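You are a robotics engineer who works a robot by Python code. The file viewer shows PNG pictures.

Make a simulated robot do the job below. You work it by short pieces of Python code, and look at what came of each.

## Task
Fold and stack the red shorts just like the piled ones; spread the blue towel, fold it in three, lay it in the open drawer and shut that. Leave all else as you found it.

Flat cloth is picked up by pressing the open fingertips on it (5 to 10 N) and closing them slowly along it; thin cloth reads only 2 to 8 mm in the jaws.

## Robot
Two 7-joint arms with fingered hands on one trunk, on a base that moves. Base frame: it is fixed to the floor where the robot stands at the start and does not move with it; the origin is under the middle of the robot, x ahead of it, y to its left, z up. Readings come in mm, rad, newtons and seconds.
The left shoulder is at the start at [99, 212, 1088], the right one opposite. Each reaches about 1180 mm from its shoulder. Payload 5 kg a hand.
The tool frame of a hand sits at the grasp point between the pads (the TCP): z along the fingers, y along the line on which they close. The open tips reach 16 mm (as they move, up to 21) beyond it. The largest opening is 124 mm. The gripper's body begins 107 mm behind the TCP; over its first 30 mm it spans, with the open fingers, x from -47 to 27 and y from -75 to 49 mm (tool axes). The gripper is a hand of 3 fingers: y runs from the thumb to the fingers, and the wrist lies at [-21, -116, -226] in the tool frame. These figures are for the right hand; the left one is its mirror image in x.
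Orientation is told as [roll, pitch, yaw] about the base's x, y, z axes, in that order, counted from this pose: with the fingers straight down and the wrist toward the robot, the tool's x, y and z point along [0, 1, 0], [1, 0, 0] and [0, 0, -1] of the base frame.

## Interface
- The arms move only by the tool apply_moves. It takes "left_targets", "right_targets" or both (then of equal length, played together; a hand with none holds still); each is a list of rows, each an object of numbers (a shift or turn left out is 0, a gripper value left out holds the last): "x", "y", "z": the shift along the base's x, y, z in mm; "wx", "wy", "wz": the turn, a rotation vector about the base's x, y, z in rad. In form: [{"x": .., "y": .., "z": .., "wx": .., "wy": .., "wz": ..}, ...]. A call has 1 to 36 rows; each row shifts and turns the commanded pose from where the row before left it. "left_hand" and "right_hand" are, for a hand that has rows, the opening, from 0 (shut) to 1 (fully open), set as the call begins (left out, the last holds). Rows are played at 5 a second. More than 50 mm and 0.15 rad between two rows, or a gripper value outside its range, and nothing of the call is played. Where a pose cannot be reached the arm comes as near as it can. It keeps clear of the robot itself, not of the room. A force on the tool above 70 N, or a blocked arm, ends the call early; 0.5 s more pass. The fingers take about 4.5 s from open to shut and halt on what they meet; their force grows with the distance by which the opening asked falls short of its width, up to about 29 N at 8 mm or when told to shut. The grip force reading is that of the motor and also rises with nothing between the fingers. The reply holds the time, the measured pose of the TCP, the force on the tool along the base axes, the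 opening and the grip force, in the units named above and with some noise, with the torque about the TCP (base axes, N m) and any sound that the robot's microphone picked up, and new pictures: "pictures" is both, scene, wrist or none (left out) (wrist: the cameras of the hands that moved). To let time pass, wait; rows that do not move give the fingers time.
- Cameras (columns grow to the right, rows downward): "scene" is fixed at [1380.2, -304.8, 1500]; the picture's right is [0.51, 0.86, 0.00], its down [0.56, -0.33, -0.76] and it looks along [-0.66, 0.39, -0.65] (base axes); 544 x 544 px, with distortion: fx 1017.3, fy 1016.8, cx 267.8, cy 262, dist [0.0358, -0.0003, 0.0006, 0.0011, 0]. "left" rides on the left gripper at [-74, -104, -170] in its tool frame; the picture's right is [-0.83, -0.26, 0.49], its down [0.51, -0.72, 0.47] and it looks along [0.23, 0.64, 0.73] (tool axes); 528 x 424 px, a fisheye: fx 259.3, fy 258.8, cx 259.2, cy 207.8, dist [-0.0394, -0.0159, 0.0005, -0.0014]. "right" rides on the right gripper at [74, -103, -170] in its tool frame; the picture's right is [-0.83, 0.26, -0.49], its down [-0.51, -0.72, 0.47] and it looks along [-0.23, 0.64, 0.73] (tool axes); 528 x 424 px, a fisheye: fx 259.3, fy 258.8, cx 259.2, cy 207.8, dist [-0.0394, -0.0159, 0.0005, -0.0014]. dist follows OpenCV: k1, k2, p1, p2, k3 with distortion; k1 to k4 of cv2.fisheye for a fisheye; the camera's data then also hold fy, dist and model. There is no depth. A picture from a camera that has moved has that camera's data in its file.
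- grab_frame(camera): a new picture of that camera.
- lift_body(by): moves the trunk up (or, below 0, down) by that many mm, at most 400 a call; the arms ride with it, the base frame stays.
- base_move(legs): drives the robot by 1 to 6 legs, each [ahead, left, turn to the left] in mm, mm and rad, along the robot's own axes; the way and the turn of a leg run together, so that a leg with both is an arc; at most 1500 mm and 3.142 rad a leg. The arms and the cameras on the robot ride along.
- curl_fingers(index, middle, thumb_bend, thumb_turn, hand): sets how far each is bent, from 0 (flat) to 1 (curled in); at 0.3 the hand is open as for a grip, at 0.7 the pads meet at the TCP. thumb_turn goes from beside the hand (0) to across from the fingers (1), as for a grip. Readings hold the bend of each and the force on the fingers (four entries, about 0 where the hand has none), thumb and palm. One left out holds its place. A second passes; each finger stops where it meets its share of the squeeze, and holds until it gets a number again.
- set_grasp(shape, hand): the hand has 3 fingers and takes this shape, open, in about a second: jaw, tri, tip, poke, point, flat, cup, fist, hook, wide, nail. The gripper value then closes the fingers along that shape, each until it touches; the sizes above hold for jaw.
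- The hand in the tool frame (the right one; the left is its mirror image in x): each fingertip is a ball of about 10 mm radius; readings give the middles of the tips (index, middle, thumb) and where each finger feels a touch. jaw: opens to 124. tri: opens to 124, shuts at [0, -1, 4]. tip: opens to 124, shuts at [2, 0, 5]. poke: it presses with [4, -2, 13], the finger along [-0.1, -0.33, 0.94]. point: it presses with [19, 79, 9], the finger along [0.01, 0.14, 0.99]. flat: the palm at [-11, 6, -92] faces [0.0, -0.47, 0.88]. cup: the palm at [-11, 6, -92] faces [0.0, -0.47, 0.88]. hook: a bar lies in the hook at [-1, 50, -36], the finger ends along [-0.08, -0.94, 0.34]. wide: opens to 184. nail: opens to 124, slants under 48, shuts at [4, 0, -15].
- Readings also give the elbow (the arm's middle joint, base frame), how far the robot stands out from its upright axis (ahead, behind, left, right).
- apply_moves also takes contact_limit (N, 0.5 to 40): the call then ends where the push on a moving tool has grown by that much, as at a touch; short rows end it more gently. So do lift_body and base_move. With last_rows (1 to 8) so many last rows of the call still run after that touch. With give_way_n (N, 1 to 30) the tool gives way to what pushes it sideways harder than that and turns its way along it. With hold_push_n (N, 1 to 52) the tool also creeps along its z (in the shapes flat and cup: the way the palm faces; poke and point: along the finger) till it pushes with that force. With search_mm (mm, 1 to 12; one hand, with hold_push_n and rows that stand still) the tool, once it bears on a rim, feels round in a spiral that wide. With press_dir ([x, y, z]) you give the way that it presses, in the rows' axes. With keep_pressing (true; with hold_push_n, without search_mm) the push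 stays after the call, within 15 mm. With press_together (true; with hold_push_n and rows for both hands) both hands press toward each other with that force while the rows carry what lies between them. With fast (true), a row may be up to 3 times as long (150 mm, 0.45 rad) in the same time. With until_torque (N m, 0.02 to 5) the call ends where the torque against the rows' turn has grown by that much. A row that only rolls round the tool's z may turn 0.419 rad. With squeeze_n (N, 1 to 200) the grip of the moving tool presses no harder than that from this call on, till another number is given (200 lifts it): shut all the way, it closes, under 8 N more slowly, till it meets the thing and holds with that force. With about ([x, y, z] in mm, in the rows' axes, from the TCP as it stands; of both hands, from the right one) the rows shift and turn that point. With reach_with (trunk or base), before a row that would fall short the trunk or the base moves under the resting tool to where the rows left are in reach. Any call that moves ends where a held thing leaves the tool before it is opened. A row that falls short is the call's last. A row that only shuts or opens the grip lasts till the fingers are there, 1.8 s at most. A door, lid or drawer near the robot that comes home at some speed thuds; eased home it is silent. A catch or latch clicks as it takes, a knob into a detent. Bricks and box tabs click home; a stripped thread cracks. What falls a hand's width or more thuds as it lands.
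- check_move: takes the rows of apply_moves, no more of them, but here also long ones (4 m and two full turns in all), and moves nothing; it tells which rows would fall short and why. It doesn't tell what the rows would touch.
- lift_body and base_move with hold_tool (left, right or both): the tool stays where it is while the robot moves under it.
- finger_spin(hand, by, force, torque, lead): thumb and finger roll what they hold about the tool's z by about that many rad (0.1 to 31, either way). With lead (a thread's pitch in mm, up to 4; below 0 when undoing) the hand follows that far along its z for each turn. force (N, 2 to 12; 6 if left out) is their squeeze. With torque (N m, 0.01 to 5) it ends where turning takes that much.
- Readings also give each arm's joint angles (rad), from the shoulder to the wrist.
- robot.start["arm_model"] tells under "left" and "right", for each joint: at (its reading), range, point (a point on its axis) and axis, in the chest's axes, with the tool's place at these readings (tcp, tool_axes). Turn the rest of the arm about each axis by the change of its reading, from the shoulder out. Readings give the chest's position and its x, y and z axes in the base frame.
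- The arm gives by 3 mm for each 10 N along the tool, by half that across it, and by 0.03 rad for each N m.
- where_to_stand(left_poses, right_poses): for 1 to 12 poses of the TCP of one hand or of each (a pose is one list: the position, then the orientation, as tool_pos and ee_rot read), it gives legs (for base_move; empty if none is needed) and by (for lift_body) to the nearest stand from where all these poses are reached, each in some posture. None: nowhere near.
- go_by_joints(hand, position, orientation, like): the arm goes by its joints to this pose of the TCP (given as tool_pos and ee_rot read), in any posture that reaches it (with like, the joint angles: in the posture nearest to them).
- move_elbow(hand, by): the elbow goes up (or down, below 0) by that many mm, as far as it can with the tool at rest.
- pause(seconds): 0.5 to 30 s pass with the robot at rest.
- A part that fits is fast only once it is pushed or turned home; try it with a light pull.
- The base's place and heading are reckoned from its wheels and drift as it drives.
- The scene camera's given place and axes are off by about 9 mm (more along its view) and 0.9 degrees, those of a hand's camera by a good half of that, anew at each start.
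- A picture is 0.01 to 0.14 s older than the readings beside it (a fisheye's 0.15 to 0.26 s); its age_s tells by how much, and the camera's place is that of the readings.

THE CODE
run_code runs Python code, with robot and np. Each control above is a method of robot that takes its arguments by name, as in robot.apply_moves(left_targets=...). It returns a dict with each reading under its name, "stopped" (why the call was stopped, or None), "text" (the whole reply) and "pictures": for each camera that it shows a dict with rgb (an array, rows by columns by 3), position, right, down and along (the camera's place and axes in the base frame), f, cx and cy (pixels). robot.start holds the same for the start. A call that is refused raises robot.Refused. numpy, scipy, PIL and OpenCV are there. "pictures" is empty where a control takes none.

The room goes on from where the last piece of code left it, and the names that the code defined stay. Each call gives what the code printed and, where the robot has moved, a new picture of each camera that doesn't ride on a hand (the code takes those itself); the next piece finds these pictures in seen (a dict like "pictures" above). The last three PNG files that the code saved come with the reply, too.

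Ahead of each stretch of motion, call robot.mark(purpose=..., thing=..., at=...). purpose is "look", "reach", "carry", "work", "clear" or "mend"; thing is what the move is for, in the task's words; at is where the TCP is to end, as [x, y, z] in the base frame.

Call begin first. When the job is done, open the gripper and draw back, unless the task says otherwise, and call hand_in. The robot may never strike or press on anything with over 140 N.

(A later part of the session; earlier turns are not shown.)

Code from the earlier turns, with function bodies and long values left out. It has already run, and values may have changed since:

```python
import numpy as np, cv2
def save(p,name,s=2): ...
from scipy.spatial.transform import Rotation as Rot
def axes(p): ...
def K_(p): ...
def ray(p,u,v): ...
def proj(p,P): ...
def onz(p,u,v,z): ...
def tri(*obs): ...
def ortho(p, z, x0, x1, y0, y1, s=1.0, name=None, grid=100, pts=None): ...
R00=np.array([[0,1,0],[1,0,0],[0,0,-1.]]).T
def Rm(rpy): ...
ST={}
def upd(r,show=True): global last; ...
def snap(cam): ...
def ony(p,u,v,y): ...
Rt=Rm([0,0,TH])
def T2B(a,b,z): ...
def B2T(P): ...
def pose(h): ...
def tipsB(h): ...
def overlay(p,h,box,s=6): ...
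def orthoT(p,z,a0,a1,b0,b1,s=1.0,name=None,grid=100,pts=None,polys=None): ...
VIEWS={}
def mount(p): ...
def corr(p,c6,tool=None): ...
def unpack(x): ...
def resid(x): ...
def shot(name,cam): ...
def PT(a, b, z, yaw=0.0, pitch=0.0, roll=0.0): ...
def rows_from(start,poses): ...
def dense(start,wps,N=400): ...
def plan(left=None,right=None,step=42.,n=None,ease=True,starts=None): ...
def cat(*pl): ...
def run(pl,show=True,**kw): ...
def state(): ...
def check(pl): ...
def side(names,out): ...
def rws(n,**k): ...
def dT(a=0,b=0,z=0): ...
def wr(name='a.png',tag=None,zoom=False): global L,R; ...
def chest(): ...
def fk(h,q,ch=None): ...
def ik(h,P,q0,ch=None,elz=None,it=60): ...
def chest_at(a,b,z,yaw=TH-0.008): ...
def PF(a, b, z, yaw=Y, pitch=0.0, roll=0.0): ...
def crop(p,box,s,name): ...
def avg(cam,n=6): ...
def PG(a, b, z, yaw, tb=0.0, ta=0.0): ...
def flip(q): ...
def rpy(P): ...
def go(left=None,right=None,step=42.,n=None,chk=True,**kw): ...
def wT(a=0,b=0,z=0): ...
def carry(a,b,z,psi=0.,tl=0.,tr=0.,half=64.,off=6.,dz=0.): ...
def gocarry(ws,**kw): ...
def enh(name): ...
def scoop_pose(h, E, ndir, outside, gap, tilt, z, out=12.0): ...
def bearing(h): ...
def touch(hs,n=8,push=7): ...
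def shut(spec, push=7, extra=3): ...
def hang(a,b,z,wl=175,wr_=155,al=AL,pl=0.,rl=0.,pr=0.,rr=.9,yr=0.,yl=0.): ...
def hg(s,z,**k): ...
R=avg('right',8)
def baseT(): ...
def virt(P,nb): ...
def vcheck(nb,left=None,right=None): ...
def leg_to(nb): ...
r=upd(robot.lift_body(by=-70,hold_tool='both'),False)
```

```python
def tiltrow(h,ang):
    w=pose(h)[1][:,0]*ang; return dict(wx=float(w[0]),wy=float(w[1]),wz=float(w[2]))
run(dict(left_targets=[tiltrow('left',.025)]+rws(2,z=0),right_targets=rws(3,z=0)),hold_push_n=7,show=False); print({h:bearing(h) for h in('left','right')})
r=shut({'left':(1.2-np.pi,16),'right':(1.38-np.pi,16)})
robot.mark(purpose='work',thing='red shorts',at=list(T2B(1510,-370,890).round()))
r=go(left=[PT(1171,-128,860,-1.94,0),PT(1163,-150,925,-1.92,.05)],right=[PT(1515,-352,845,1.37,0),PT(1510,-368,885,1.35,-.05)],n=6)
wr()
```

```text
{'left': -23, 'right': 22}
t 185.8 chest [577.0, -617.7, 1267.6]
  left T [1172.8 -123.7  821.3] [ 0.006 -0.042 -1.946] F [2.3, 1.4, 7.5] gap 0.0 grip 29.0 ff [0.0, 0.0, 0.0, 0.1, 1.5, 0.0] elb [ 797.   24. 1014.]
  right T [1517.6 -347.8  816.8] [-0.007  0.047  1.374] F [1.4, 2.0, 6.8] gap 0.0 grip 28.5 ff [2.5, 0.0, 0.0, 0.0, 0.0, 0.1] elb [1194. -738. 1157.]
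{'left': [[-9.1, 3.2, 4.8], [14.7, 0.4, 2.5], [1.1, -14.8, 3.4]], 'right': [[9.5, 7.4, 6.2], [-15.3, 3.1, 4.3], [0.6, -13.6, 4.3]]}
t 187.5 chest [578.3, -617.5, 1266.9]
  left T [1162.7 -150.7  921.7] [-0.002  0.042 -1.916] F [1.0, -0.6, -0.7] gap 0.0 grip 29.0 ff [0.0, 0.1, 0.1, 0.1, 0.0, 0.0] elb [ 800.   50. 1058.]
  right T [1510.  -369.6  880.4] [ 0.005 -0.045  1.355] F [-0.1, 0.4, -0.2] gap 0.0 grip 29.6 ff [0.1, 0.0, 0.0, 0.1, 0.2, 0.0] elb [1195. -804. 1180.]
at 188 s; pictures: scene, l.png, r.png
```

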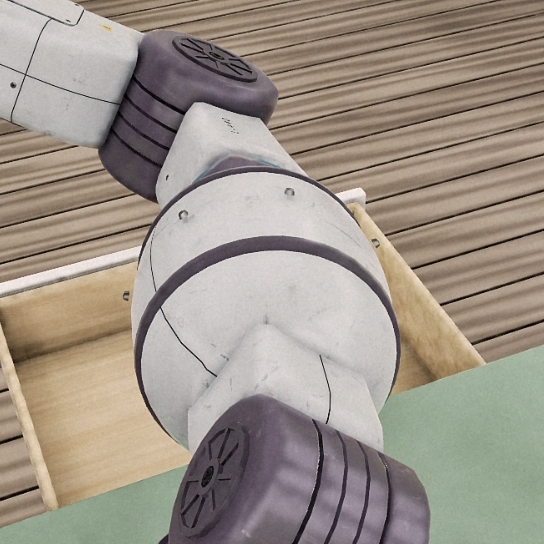

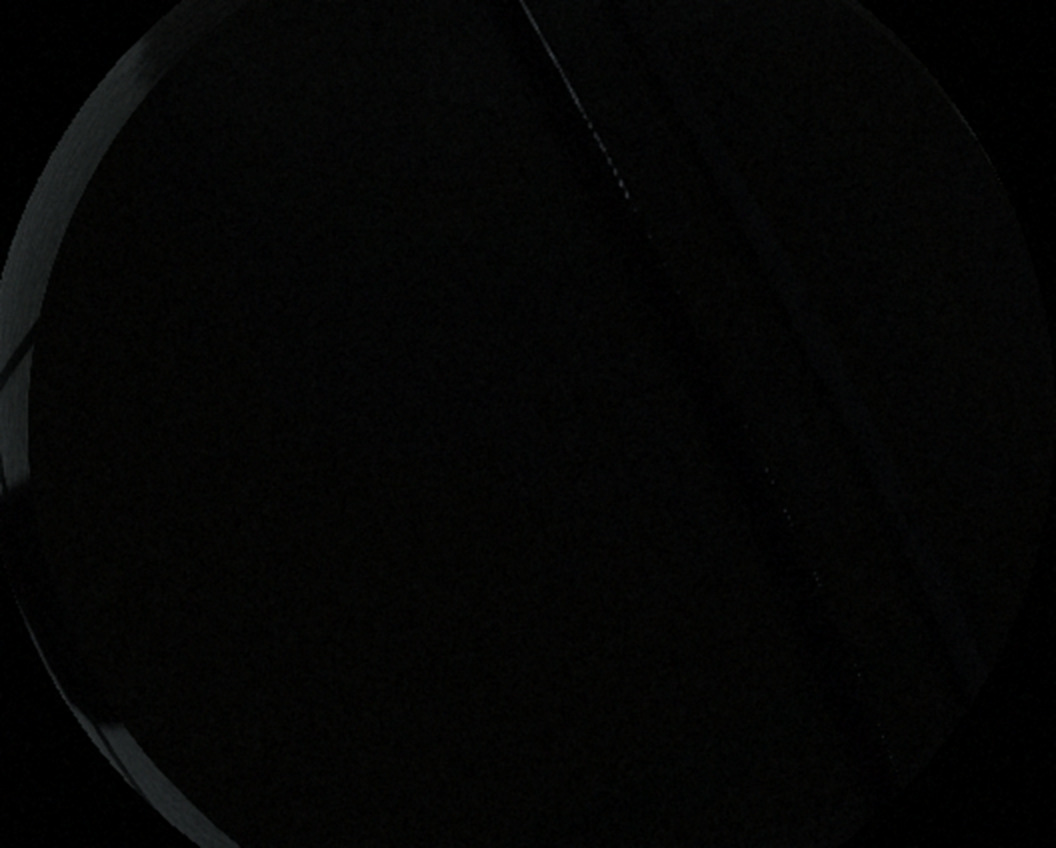

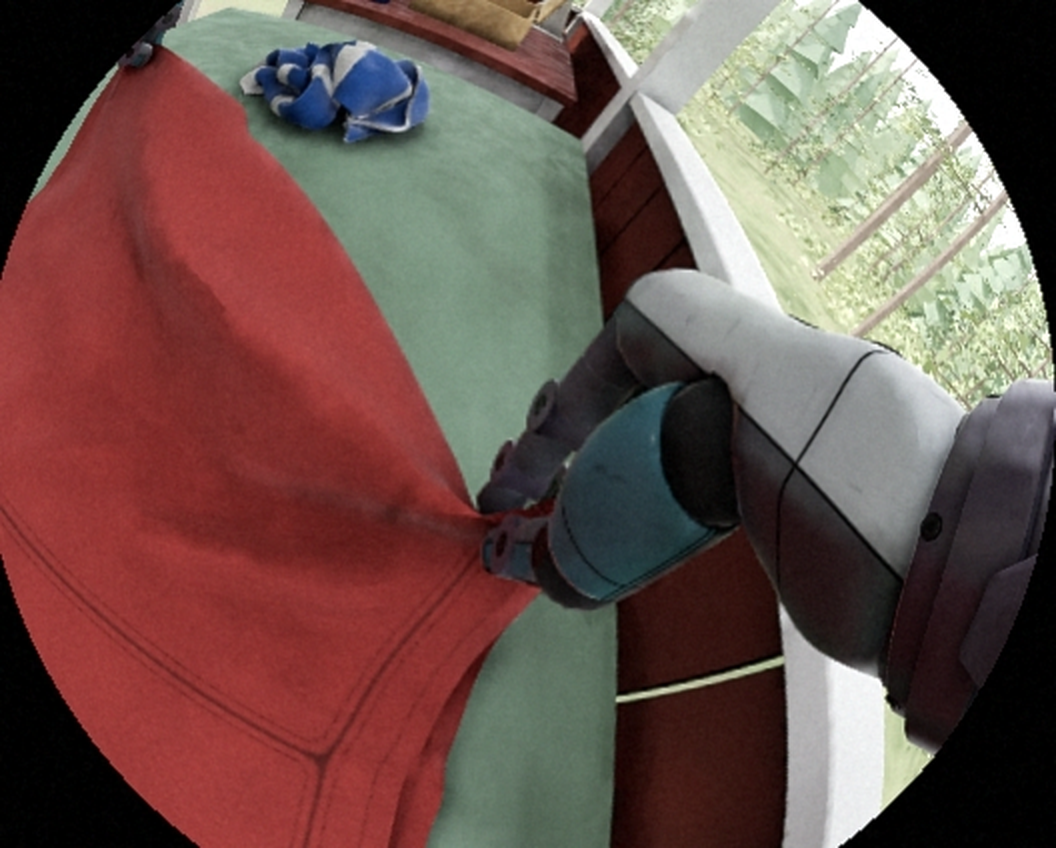

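```python
Wj=B2T(onz(R,322/2,760/2,806)); print(Wj)
C=np.array([1231,-433.]); uu=(Wj[:2]-C)/np.linalg.norm(Wj[:2]-C); vv=np.array([-uu[1],uu[0]]); au=np.arctan2(uu[1],uu[0]); print(uu,au)
def SP(u,v,z,yaw,rot):
    # rot: turn about the spine (carry direction)
    q=C+uu*u+vv*v
    return (T2B(q[0],q[1],z), Rt@Rot.from_rotvec(np.r_[uu,0]*rot).as_matrix()@Rm([0,0,yaw])@R00)
for h in('left','right'):
    d=B2T(ST[h+'_tool_pos'])[:2]-C; print(h,d@uu,d@vv)
ul,ur=-135,255
LW=[SP(ul,200,1020,-1.9,.12),SP(ul,100,1090,-1.88,.2),SP(ul,0,1108,-1.85,.3),SP(ul,-100,1085,-1.82,.42),SP(ul,-190,1010,-1.78,.55),SP(ul,-235,920,-1.75,.65),SP(ul,-245,870,-1.73,.68)]
RW=[SP(ur,105,932,1.34,.12),SP(ur,55,967,1.33,.2),SP(ur,0,977,1.32,.3),SP(ur,-55,963,1.32,.42),SP(ur,-108,925,1.32,.55),SP(ur,-135,882,1.32,.65),SP(ur,-140,860,1.32,.68)]
check(plan(left=LW,right=RW,step=36))
```

```text
[1456.311 -481.671  806.   ]
[ 0.977 -0.211] -0.21274813082587538
left -126.32688875539792 261.52291987365896
right 259.2797243276213 120.9084115658648
22 rows: ['every row is in reach']
at 188 s; pictures: scene
```

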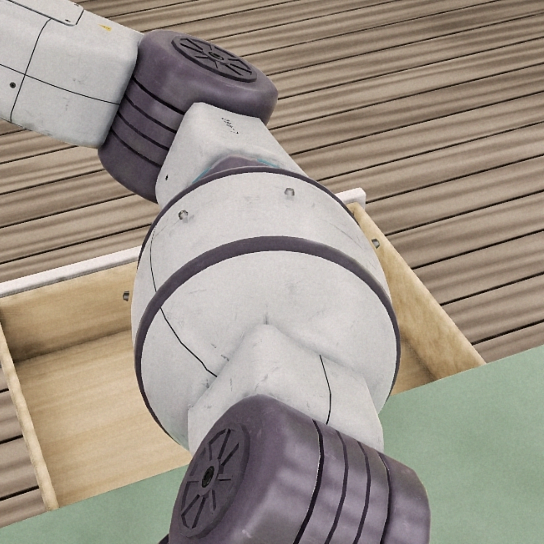

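```python
R12=VIEWS['R12'];R11=VIEWS['R11'];L11=VIEWS['L11']
j12=B2T(onz(R12,324/2,838/2,805)); j11=B2T(onz(R11,421/2,265/2,805)); c11=B2T(onz(R11,276/2,375/2,805))
h12=B2T(onz(R12,116/2,141/2,805)); h11=B2T(onz(R11,23/2,271/2,805)); print(j12,j11,c11,h12,h11)
sh=(j12-j11)[:2]; C=c11[:2]+sh; uu=(j11-c11)[:2]/np.linalg.norm((j11-c11)[:2]); vv=np.array([-uu[1],uu[0]]); print(C,uu)
U={}
for h in('left','right'):
    d=B2T(ST[h+'_tool_pos'])[:2]-C; U[h]=d@uu; print(h,d@uu,d@vv)
ul,ur=U['left'],U['right']-2
LW=[SP(ul,200,1020,-1.9,.12),SP(ul,100,1090,-1.88,.2),SP(ul,0,1108,-1.85,.3),SP(ul,-100,1085,-1.82,.42)]
RW=[SP(ur,100,932,1.34,.12),SP(ur,55,967,1.33,.2),SP(ur,0,977,1.32,.3),SP(ur,-55,963,1.32,.42)]
robot.mark(purpose='work',thing='red shorts',at=list(RW[-1][0].round()))
r=go(left=LW,right=RW,step=36); wr()
```

```text
[1455.078 -485.121  805.   ] [1441.734 -483.04   805.   ] [1225.861 -425.296  805.   ] [1146.475  -67.897  805.   ] [1153.669  -64.899  805.   ]
[1239.204 -427.377] [ 0.966 -0.258]
left -145.3611641058906 247.52232525862874
right 246.62396409195455 125.81546731003627
t 191.5 chest [578.0, -617.2, 1267.7]
  left T [1073.6 -485.7 1085. ] [ 0.003  0.422 -1.819] F [0.9, 0.4, -1.2] gap 0.0 grip 29.2 ff [0.0, 0.0, 0.0, 0.0, 0.1, 0.1] elb [ 996.  -79. 1173.]
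  right T [1460.8 -544.2  962.2] [-0.009 -0.421  1.314] F [-0.2, -0.1, 0.0] gap 0.0 grip 29.0 ff [0.0, 0.0, 0.0, 0.0, 0.0, 0.1] elb [ 1098. -1031.  1167.]
at 192 s; pictures: scene, l.png, r.png
```

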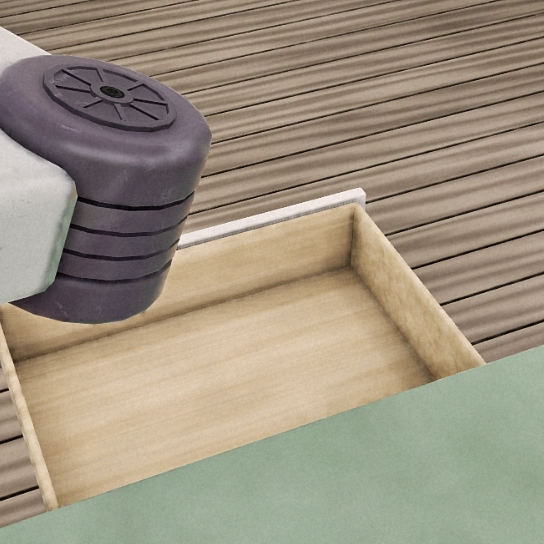

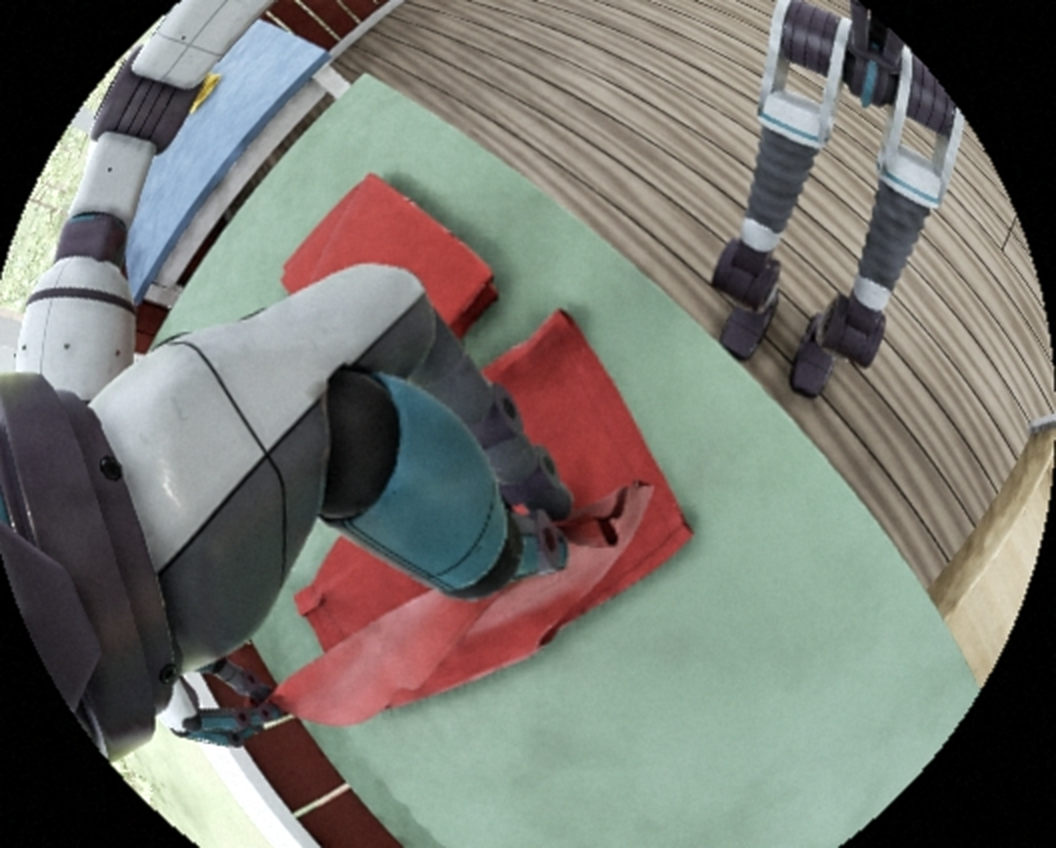

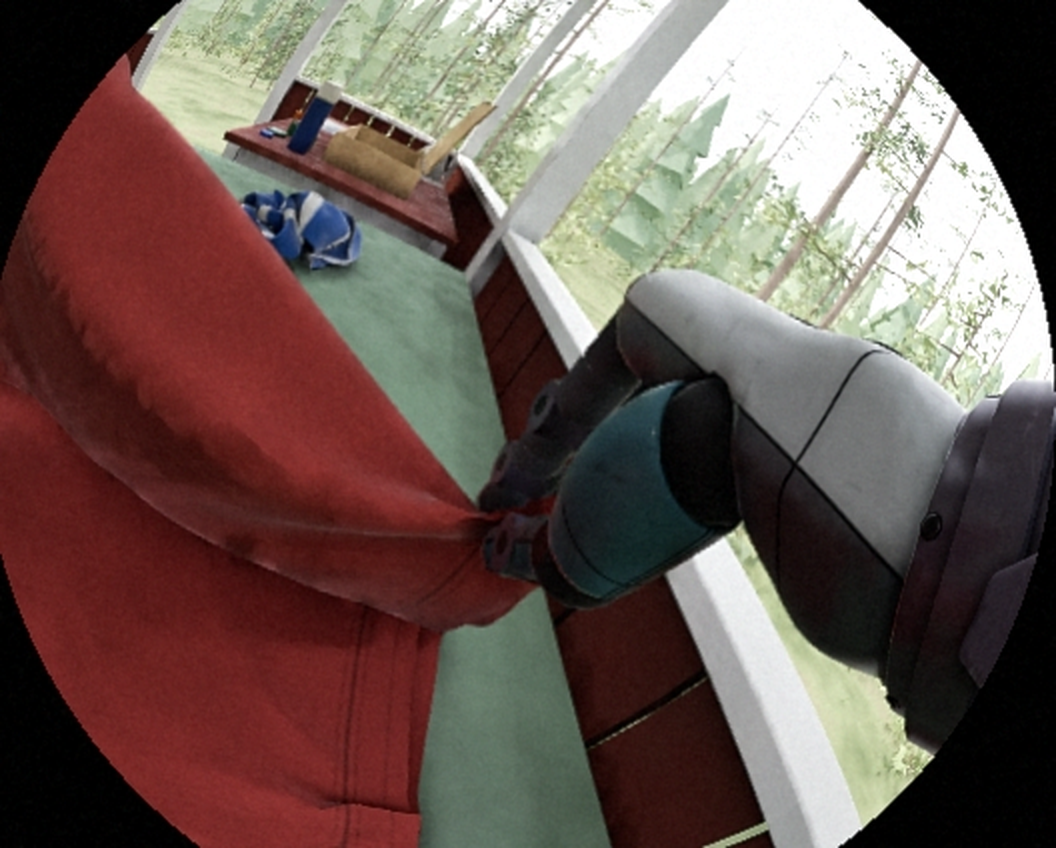

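```python
L=avg('left',6)
def UV(P): d=B2T(P)[:2]-C; return np.array([d@uu,d@vv]).round()
for n,u,v in (('lower inner',692,533),('lower outer',560,309),('top inner',650,484),('crotch',545,645),('waist corner',296,596)):
    print(n,[UV(onz(L,u/2,v/2,z)) for z in (806,830,860)])
print(UV(L['position']),L['position'][2])
crop(L,(240,220,370,350),8,'l.png')
```

```text
lower inner [array([-181.,  -41.]), array([-182.,  -43.]), array([-185.,  -45.])]
lower outer [array([-174., -295.]), array([-176., -284.]), array([-179., -270.])]
top inner [array([-167., -100.]), array([-170.,  -99.]), array([-173.,  -97.])]
crotch [array([-3., -3.]), array([-14.,  -7.]), array([-27., -12.])]
waist corner [array([ 293., -167.]), array([ 268., -163.]), array([ 236., -157.])]
[-215.  -76.] 1282.8996356786656
at 194 s; pictures: l.png
```

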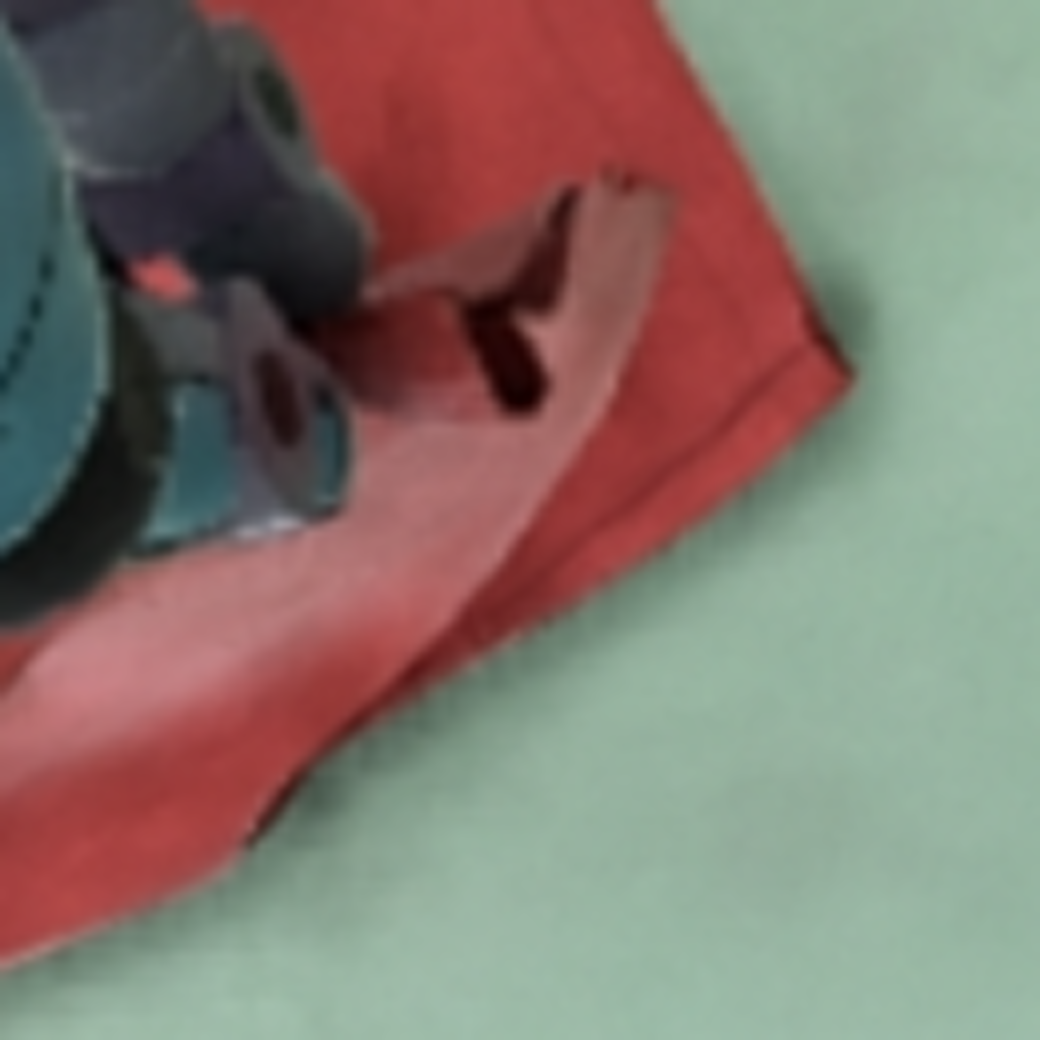

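```python
LW=[SP(ul,-50,1100,-1.83,.35),SP(ul,-12,1098,-1.83,.35)]
RW=[SP(ur,-35,970,1.32,.38),SP(ur,-20,972,1.32,.38)]
p1=plan(left=LW,right=RW,n=5)
LW2=[SP(ul,-38,1072,-1.82,.42),SP(ul,-100,1025,-1.8,.5),SP(ul,-170,960,-1.78,.6)]
RW2=[SP(ur,-38,962,1.32,.42),SP(ur,-70,942,1.32,.5),SP(ur,-105,912,1.32,.6)]
p2=plan(left=LW2,right=RW2,step=25,starts=dict(left=LW[-1],right=RW[-1]))
r=run(cat(p1,dict(left_targets=rws(2,z=0),right_targets=rws(2,z=0)),p2)); wr()
```

```text
t 197.6 chest [578.0, -617.7, 1268.2]
  left T [1054.7 -555.   960.1] [ 0.035  0.604 -1.772] F [0.2, 0.4, -0.7] gap 0.0 grip 29.4 ff [0.1, 0.0, 0.1, 0.0, 0.1, 0.1] elb [1029. -153. 1148.]
  right T [1449.2 -591.5  912.4] [-0.009 -0.602  1.327] F [-0.2, 0.1, -0.3] gap 0.0 grip 28.6 ff [0.0, 0.0, 0.0, 0.0, 0.0, 0.0] elb [ 1053. -1059.  1107.]
at 198 s; pictures: scene, l.png, r.png
```

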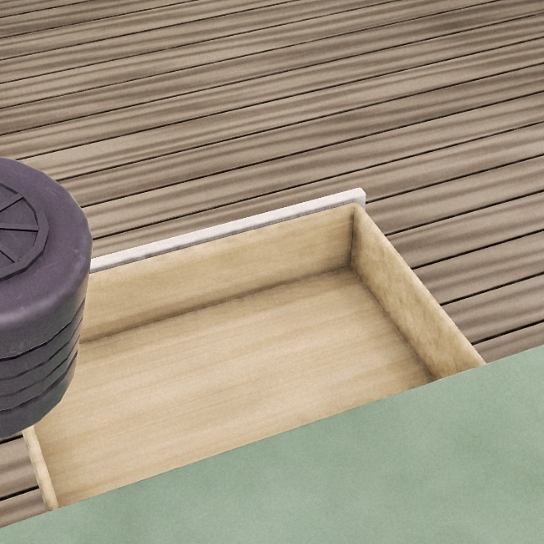

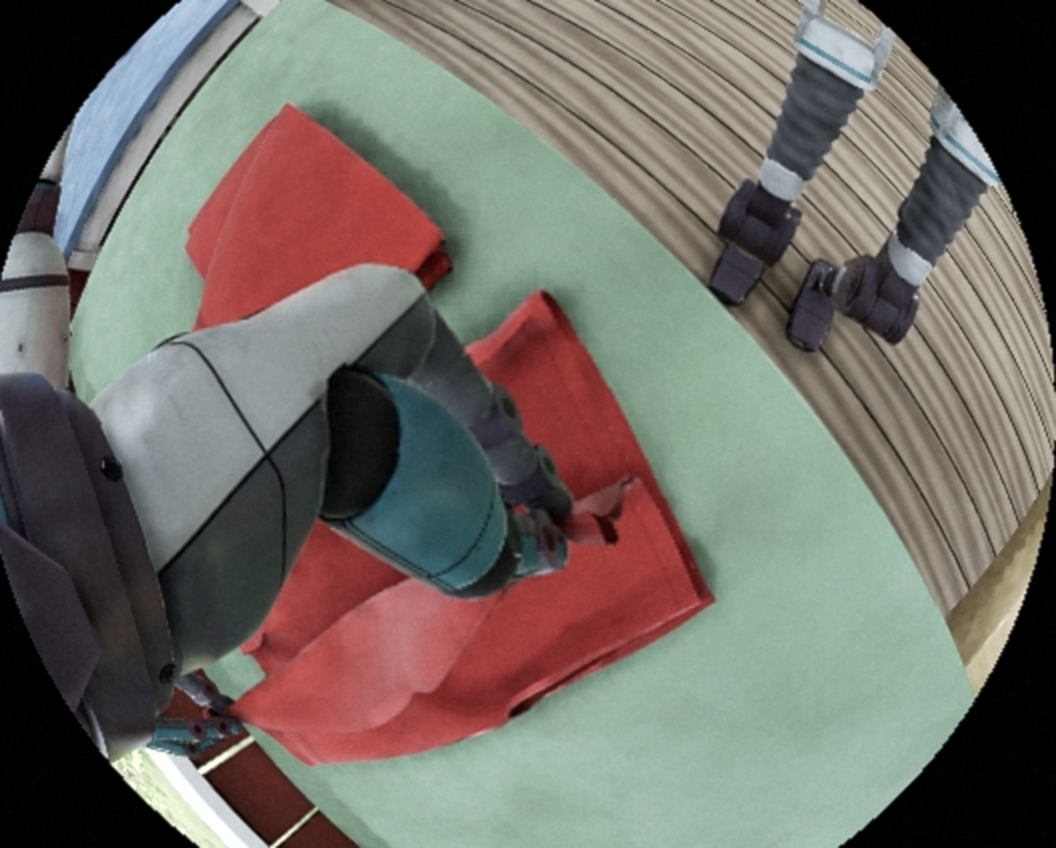

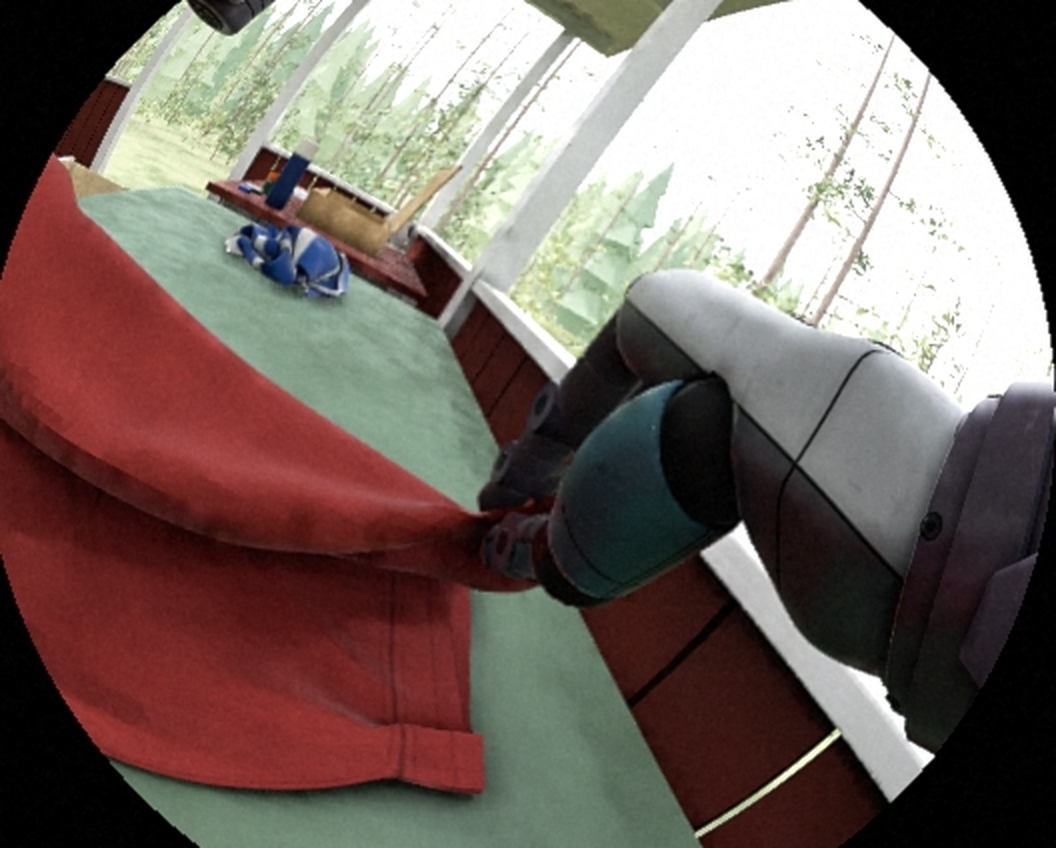

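```python
r=go(left=[SP(ul,-228,905,-1.75,.7),SP(ul,-258,865,-1.73,.75)],right=[SP(ur,-133,880,1.32,.68),SP(ur,-146,856,1.32,.72)],step=25); wr()
orthoT(L,812,950,1560,-800,-350,1.8,'ol.png',50)
```

```text
t 200.3 chest [578.0, -617.4, 1267.4]
  left T [1032.2 -638.5  865.8] [ 0.101  0.74  -1.689] F [0.5, 0.6, -0.6] gap 0.0 grip 28.8 ff [0.0, 0.0, 0.0, 0.1, 0.0, 0.0] elb [1050. -263. 1107.]
  right T [1437.1 -631.2  856.4] [-0.004 -0.717  1.32 ] F [0.3, 0.0, 0.3] gap 0.0 grip 29.0 ff [0.0, 0.0, 0.1, 0.0, 0.0, 0.0] elb [ 1006. -1056.  1027.]
at 200 s; pictures: scene, l.png, r.png, ol.png
```

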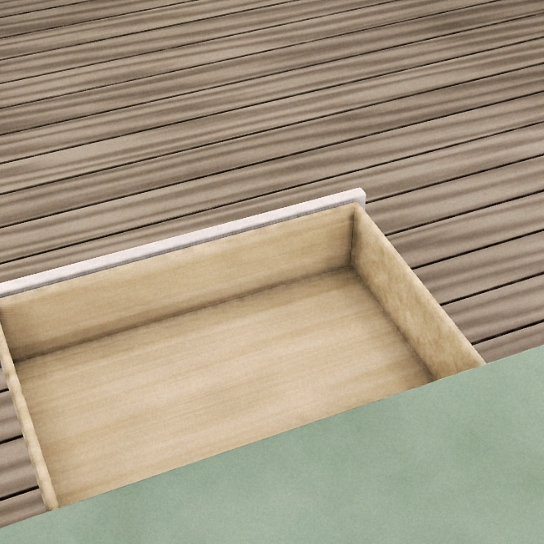

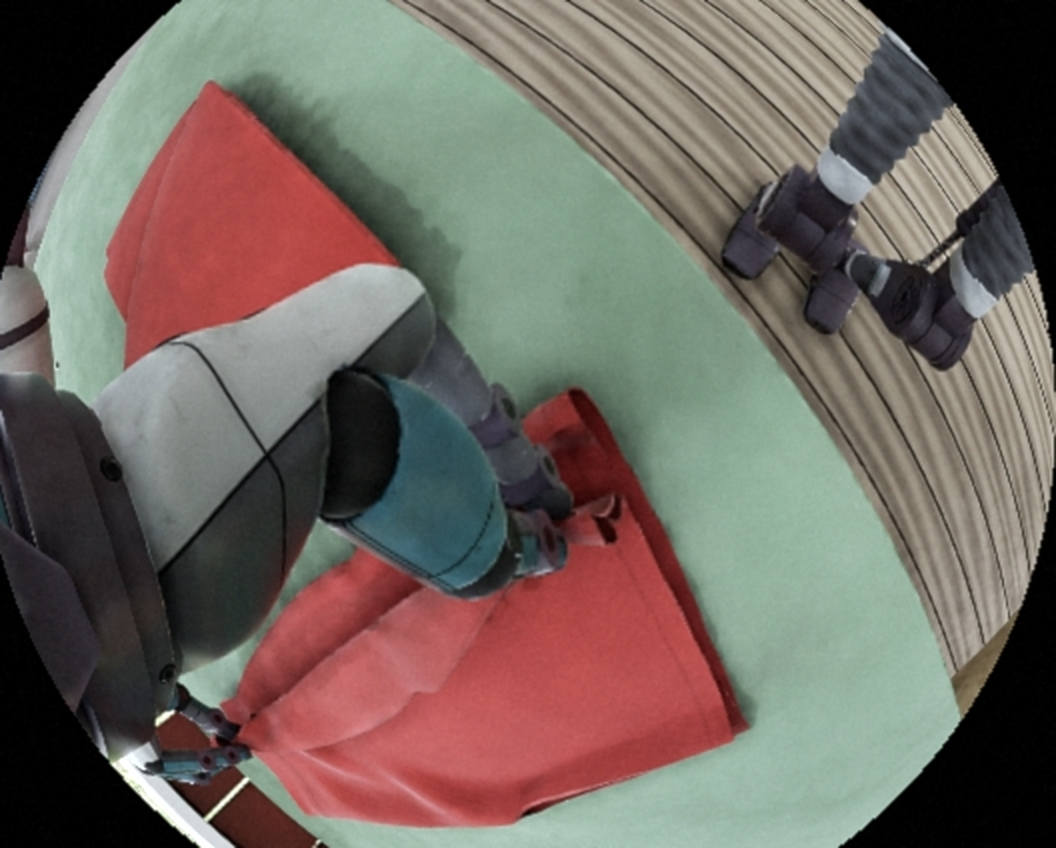

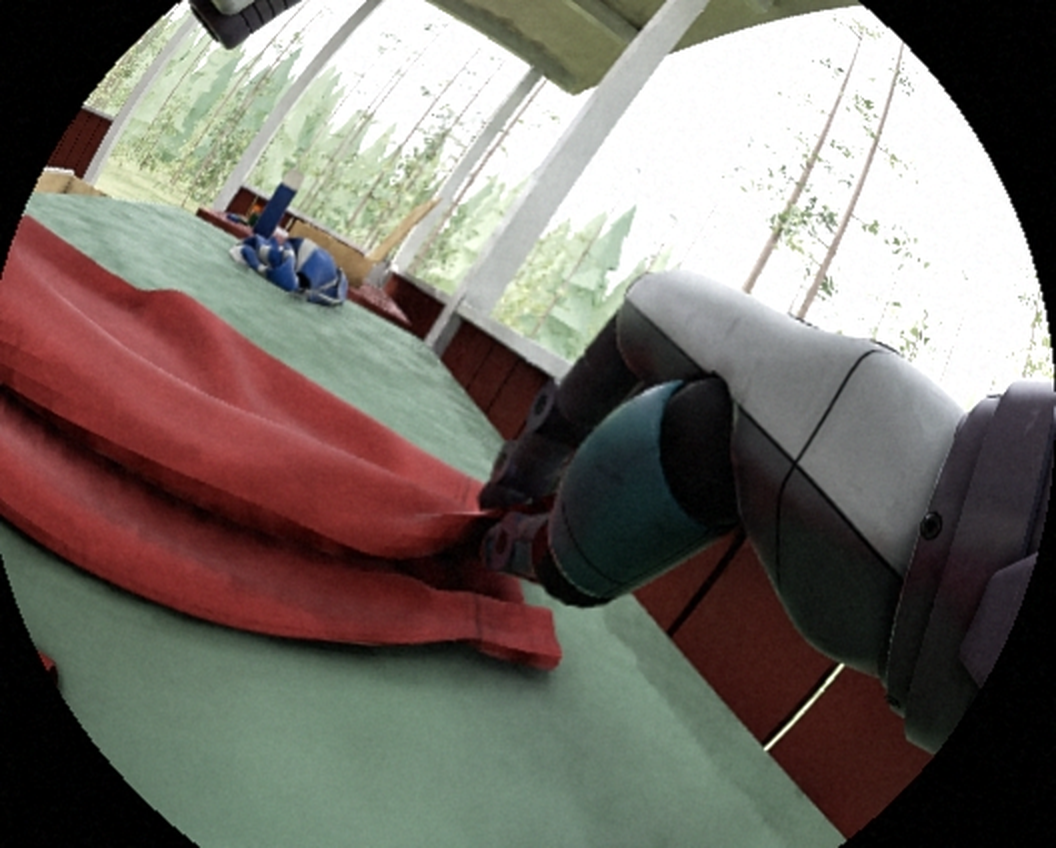

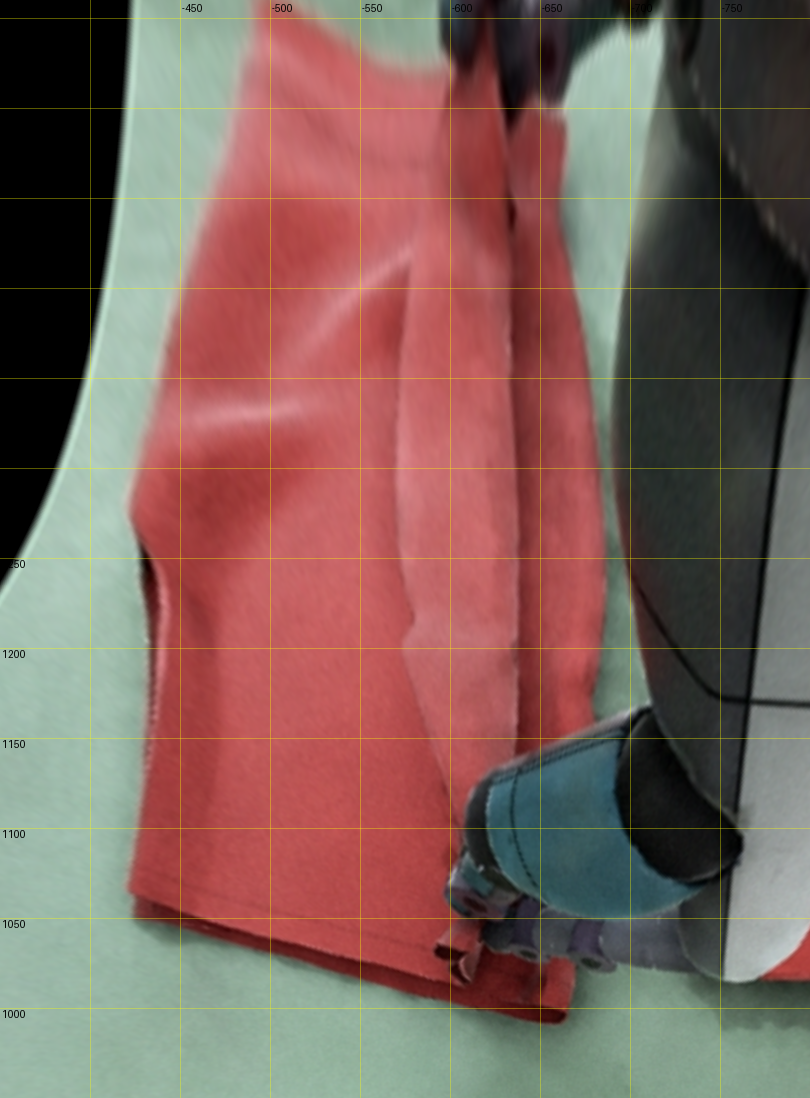

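```python
r=go(left=[SP(ul-3,-286,850,-1.72,.85)],right=[SP(ur-1,-166,850,1.32,.75)],n=5); wr()
orthoT(L,812,950,1560,-800,-350,1.8,'ol.png',50)
```

```text
t 202.1 chest [578.0, -617.5, 1267.3]
  left T [1021.7 -665.3  849.5] [ 0.128  0.846 -1.667] F [0.2, 0.5, -0.7] gap 0.0 grip 29.5 ff [0.0, 0.0, 0.0, 0.1, 0.0, 0.0] elb [1047. -316. 1082.]
  right T [1431.7 -650.9  850.1] [-0.012 -0.751  1.327] F [0.1, 0.1, 0.2] gap 0.0 grip 29.2 ff [0.0, 0.0, 0.0, 0.0, 0.0, 0.0] elb [  989. -1057.  1009.]
at 202 s; pictures: scene, l.png, r.png, ol.png
```

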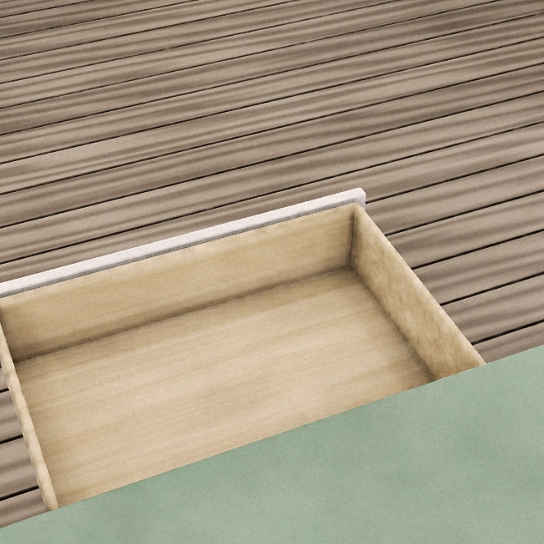

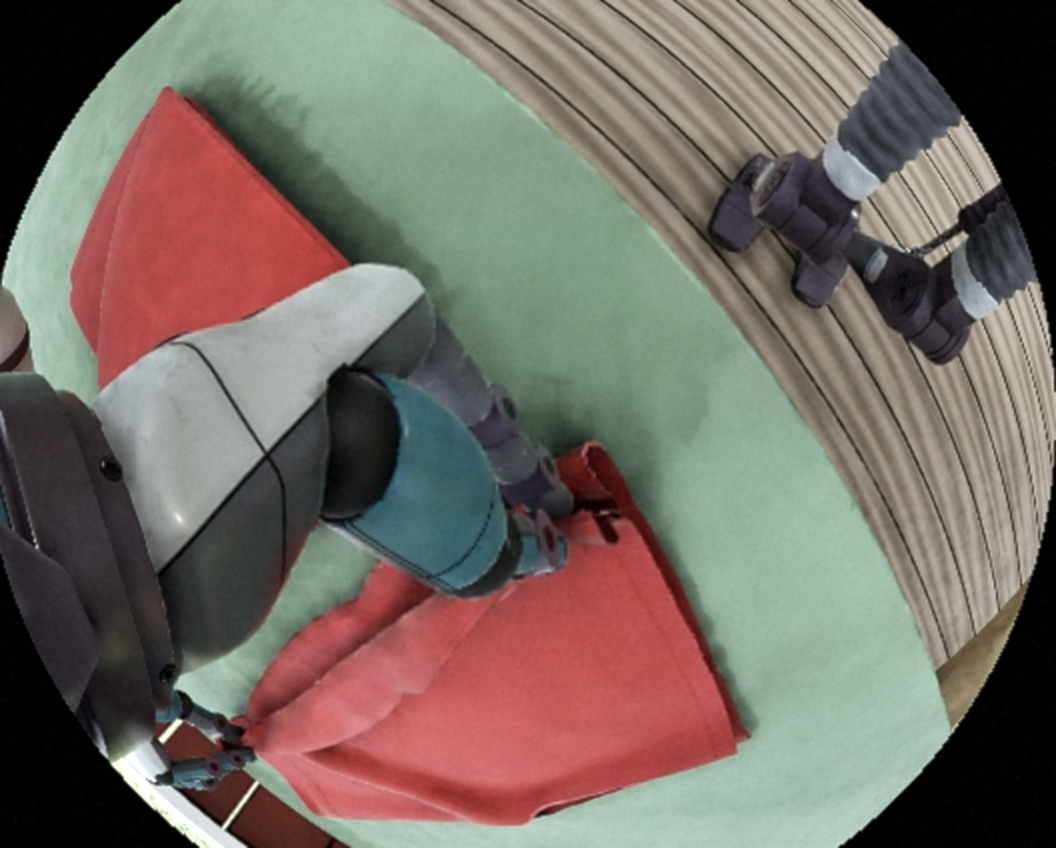

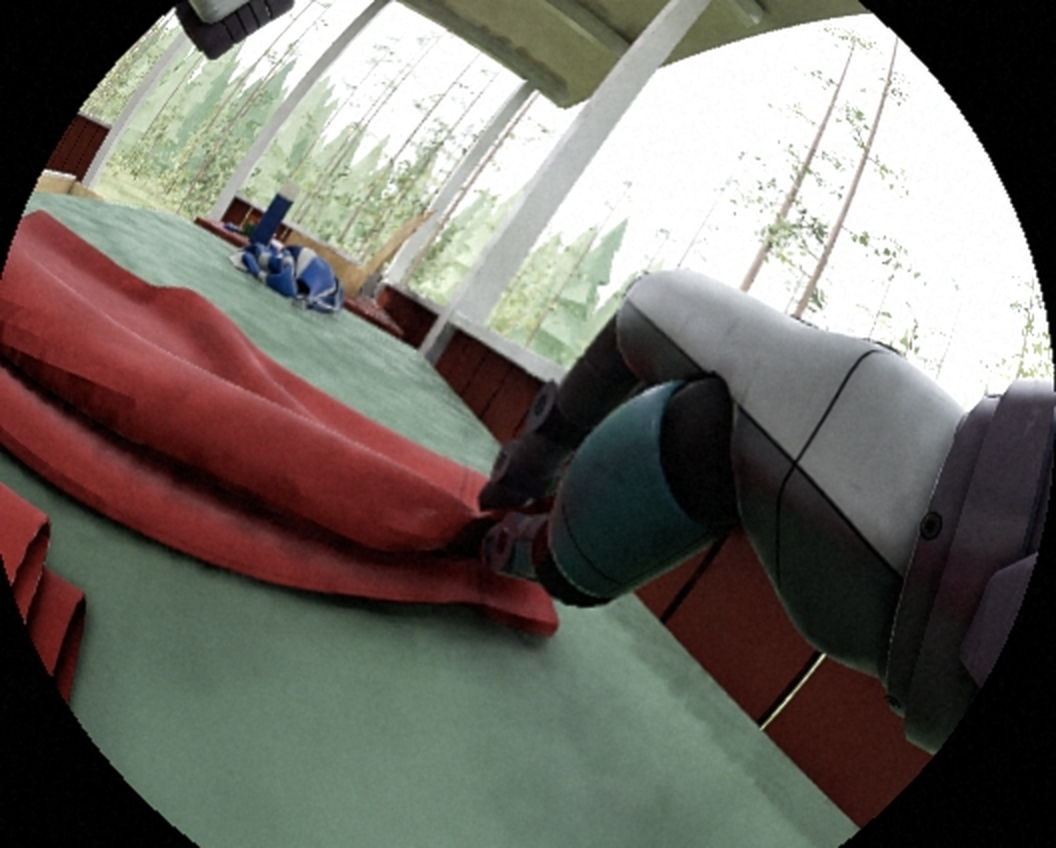

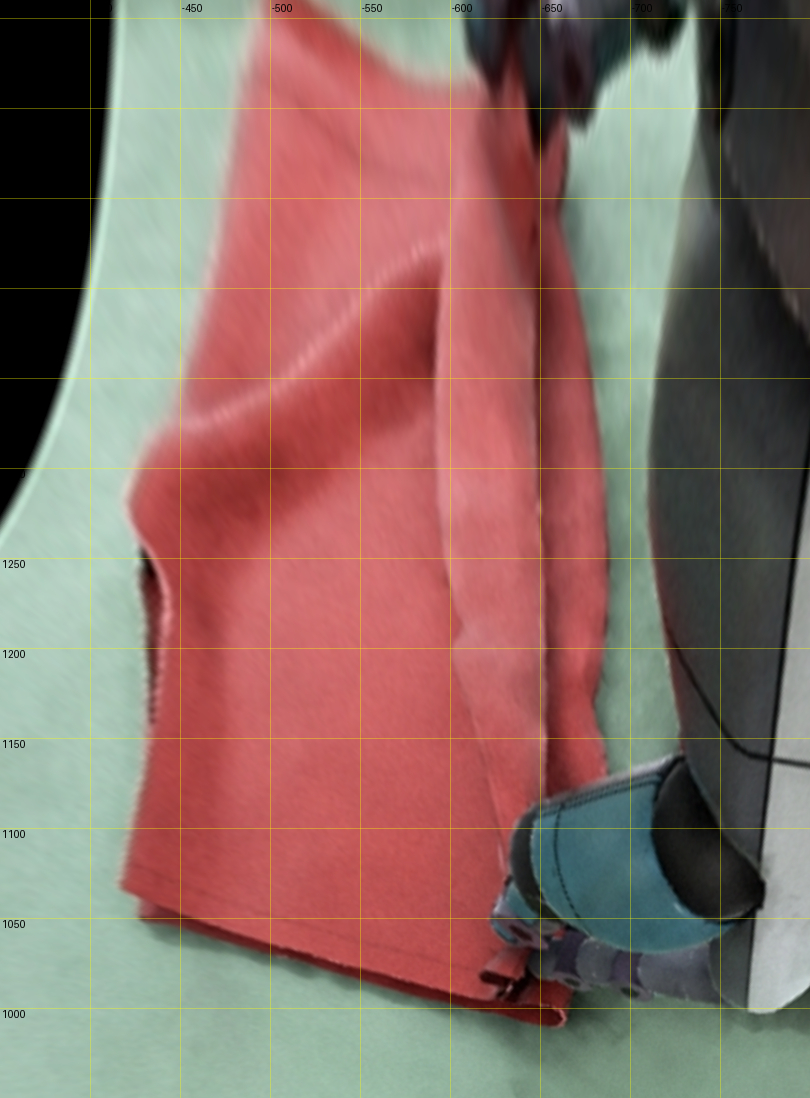

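```python
r=go(left=[SP(ul-10,-305,850,-1.72,.85)],right=[SP(ur-8,-180,848,1.32,.75)],n=4); wr()
orthoT(L,812,950,1560,-800,-350,1.8,'ol.png',50)
```

```text
t 203.7 chest [578.0, -617.6, 1267.8]
  left T [1010.7 -681.5  849.9] [ 0.126  0.845 -1.658] F [0.4, 0.6, -0.7] gap 0.0 grip 28.8 ff [0.1, 0.0, 0.0, 0.0, 0.0, 0.0] elb [1046. -333. 1079.]
  right T [1421.6 -662.9  847.8] [-0.014 -0.75   1.328] F [-0.1, 0.0, 0.3] gap 0.0 grip 28.9 ff [0.0, 0.0, 0.1, 0.1, 0.0, 0.0] elb [  975. -1063.  1002.]
at 204 s; pictures: scene, l.png, r.png, ol.png
```

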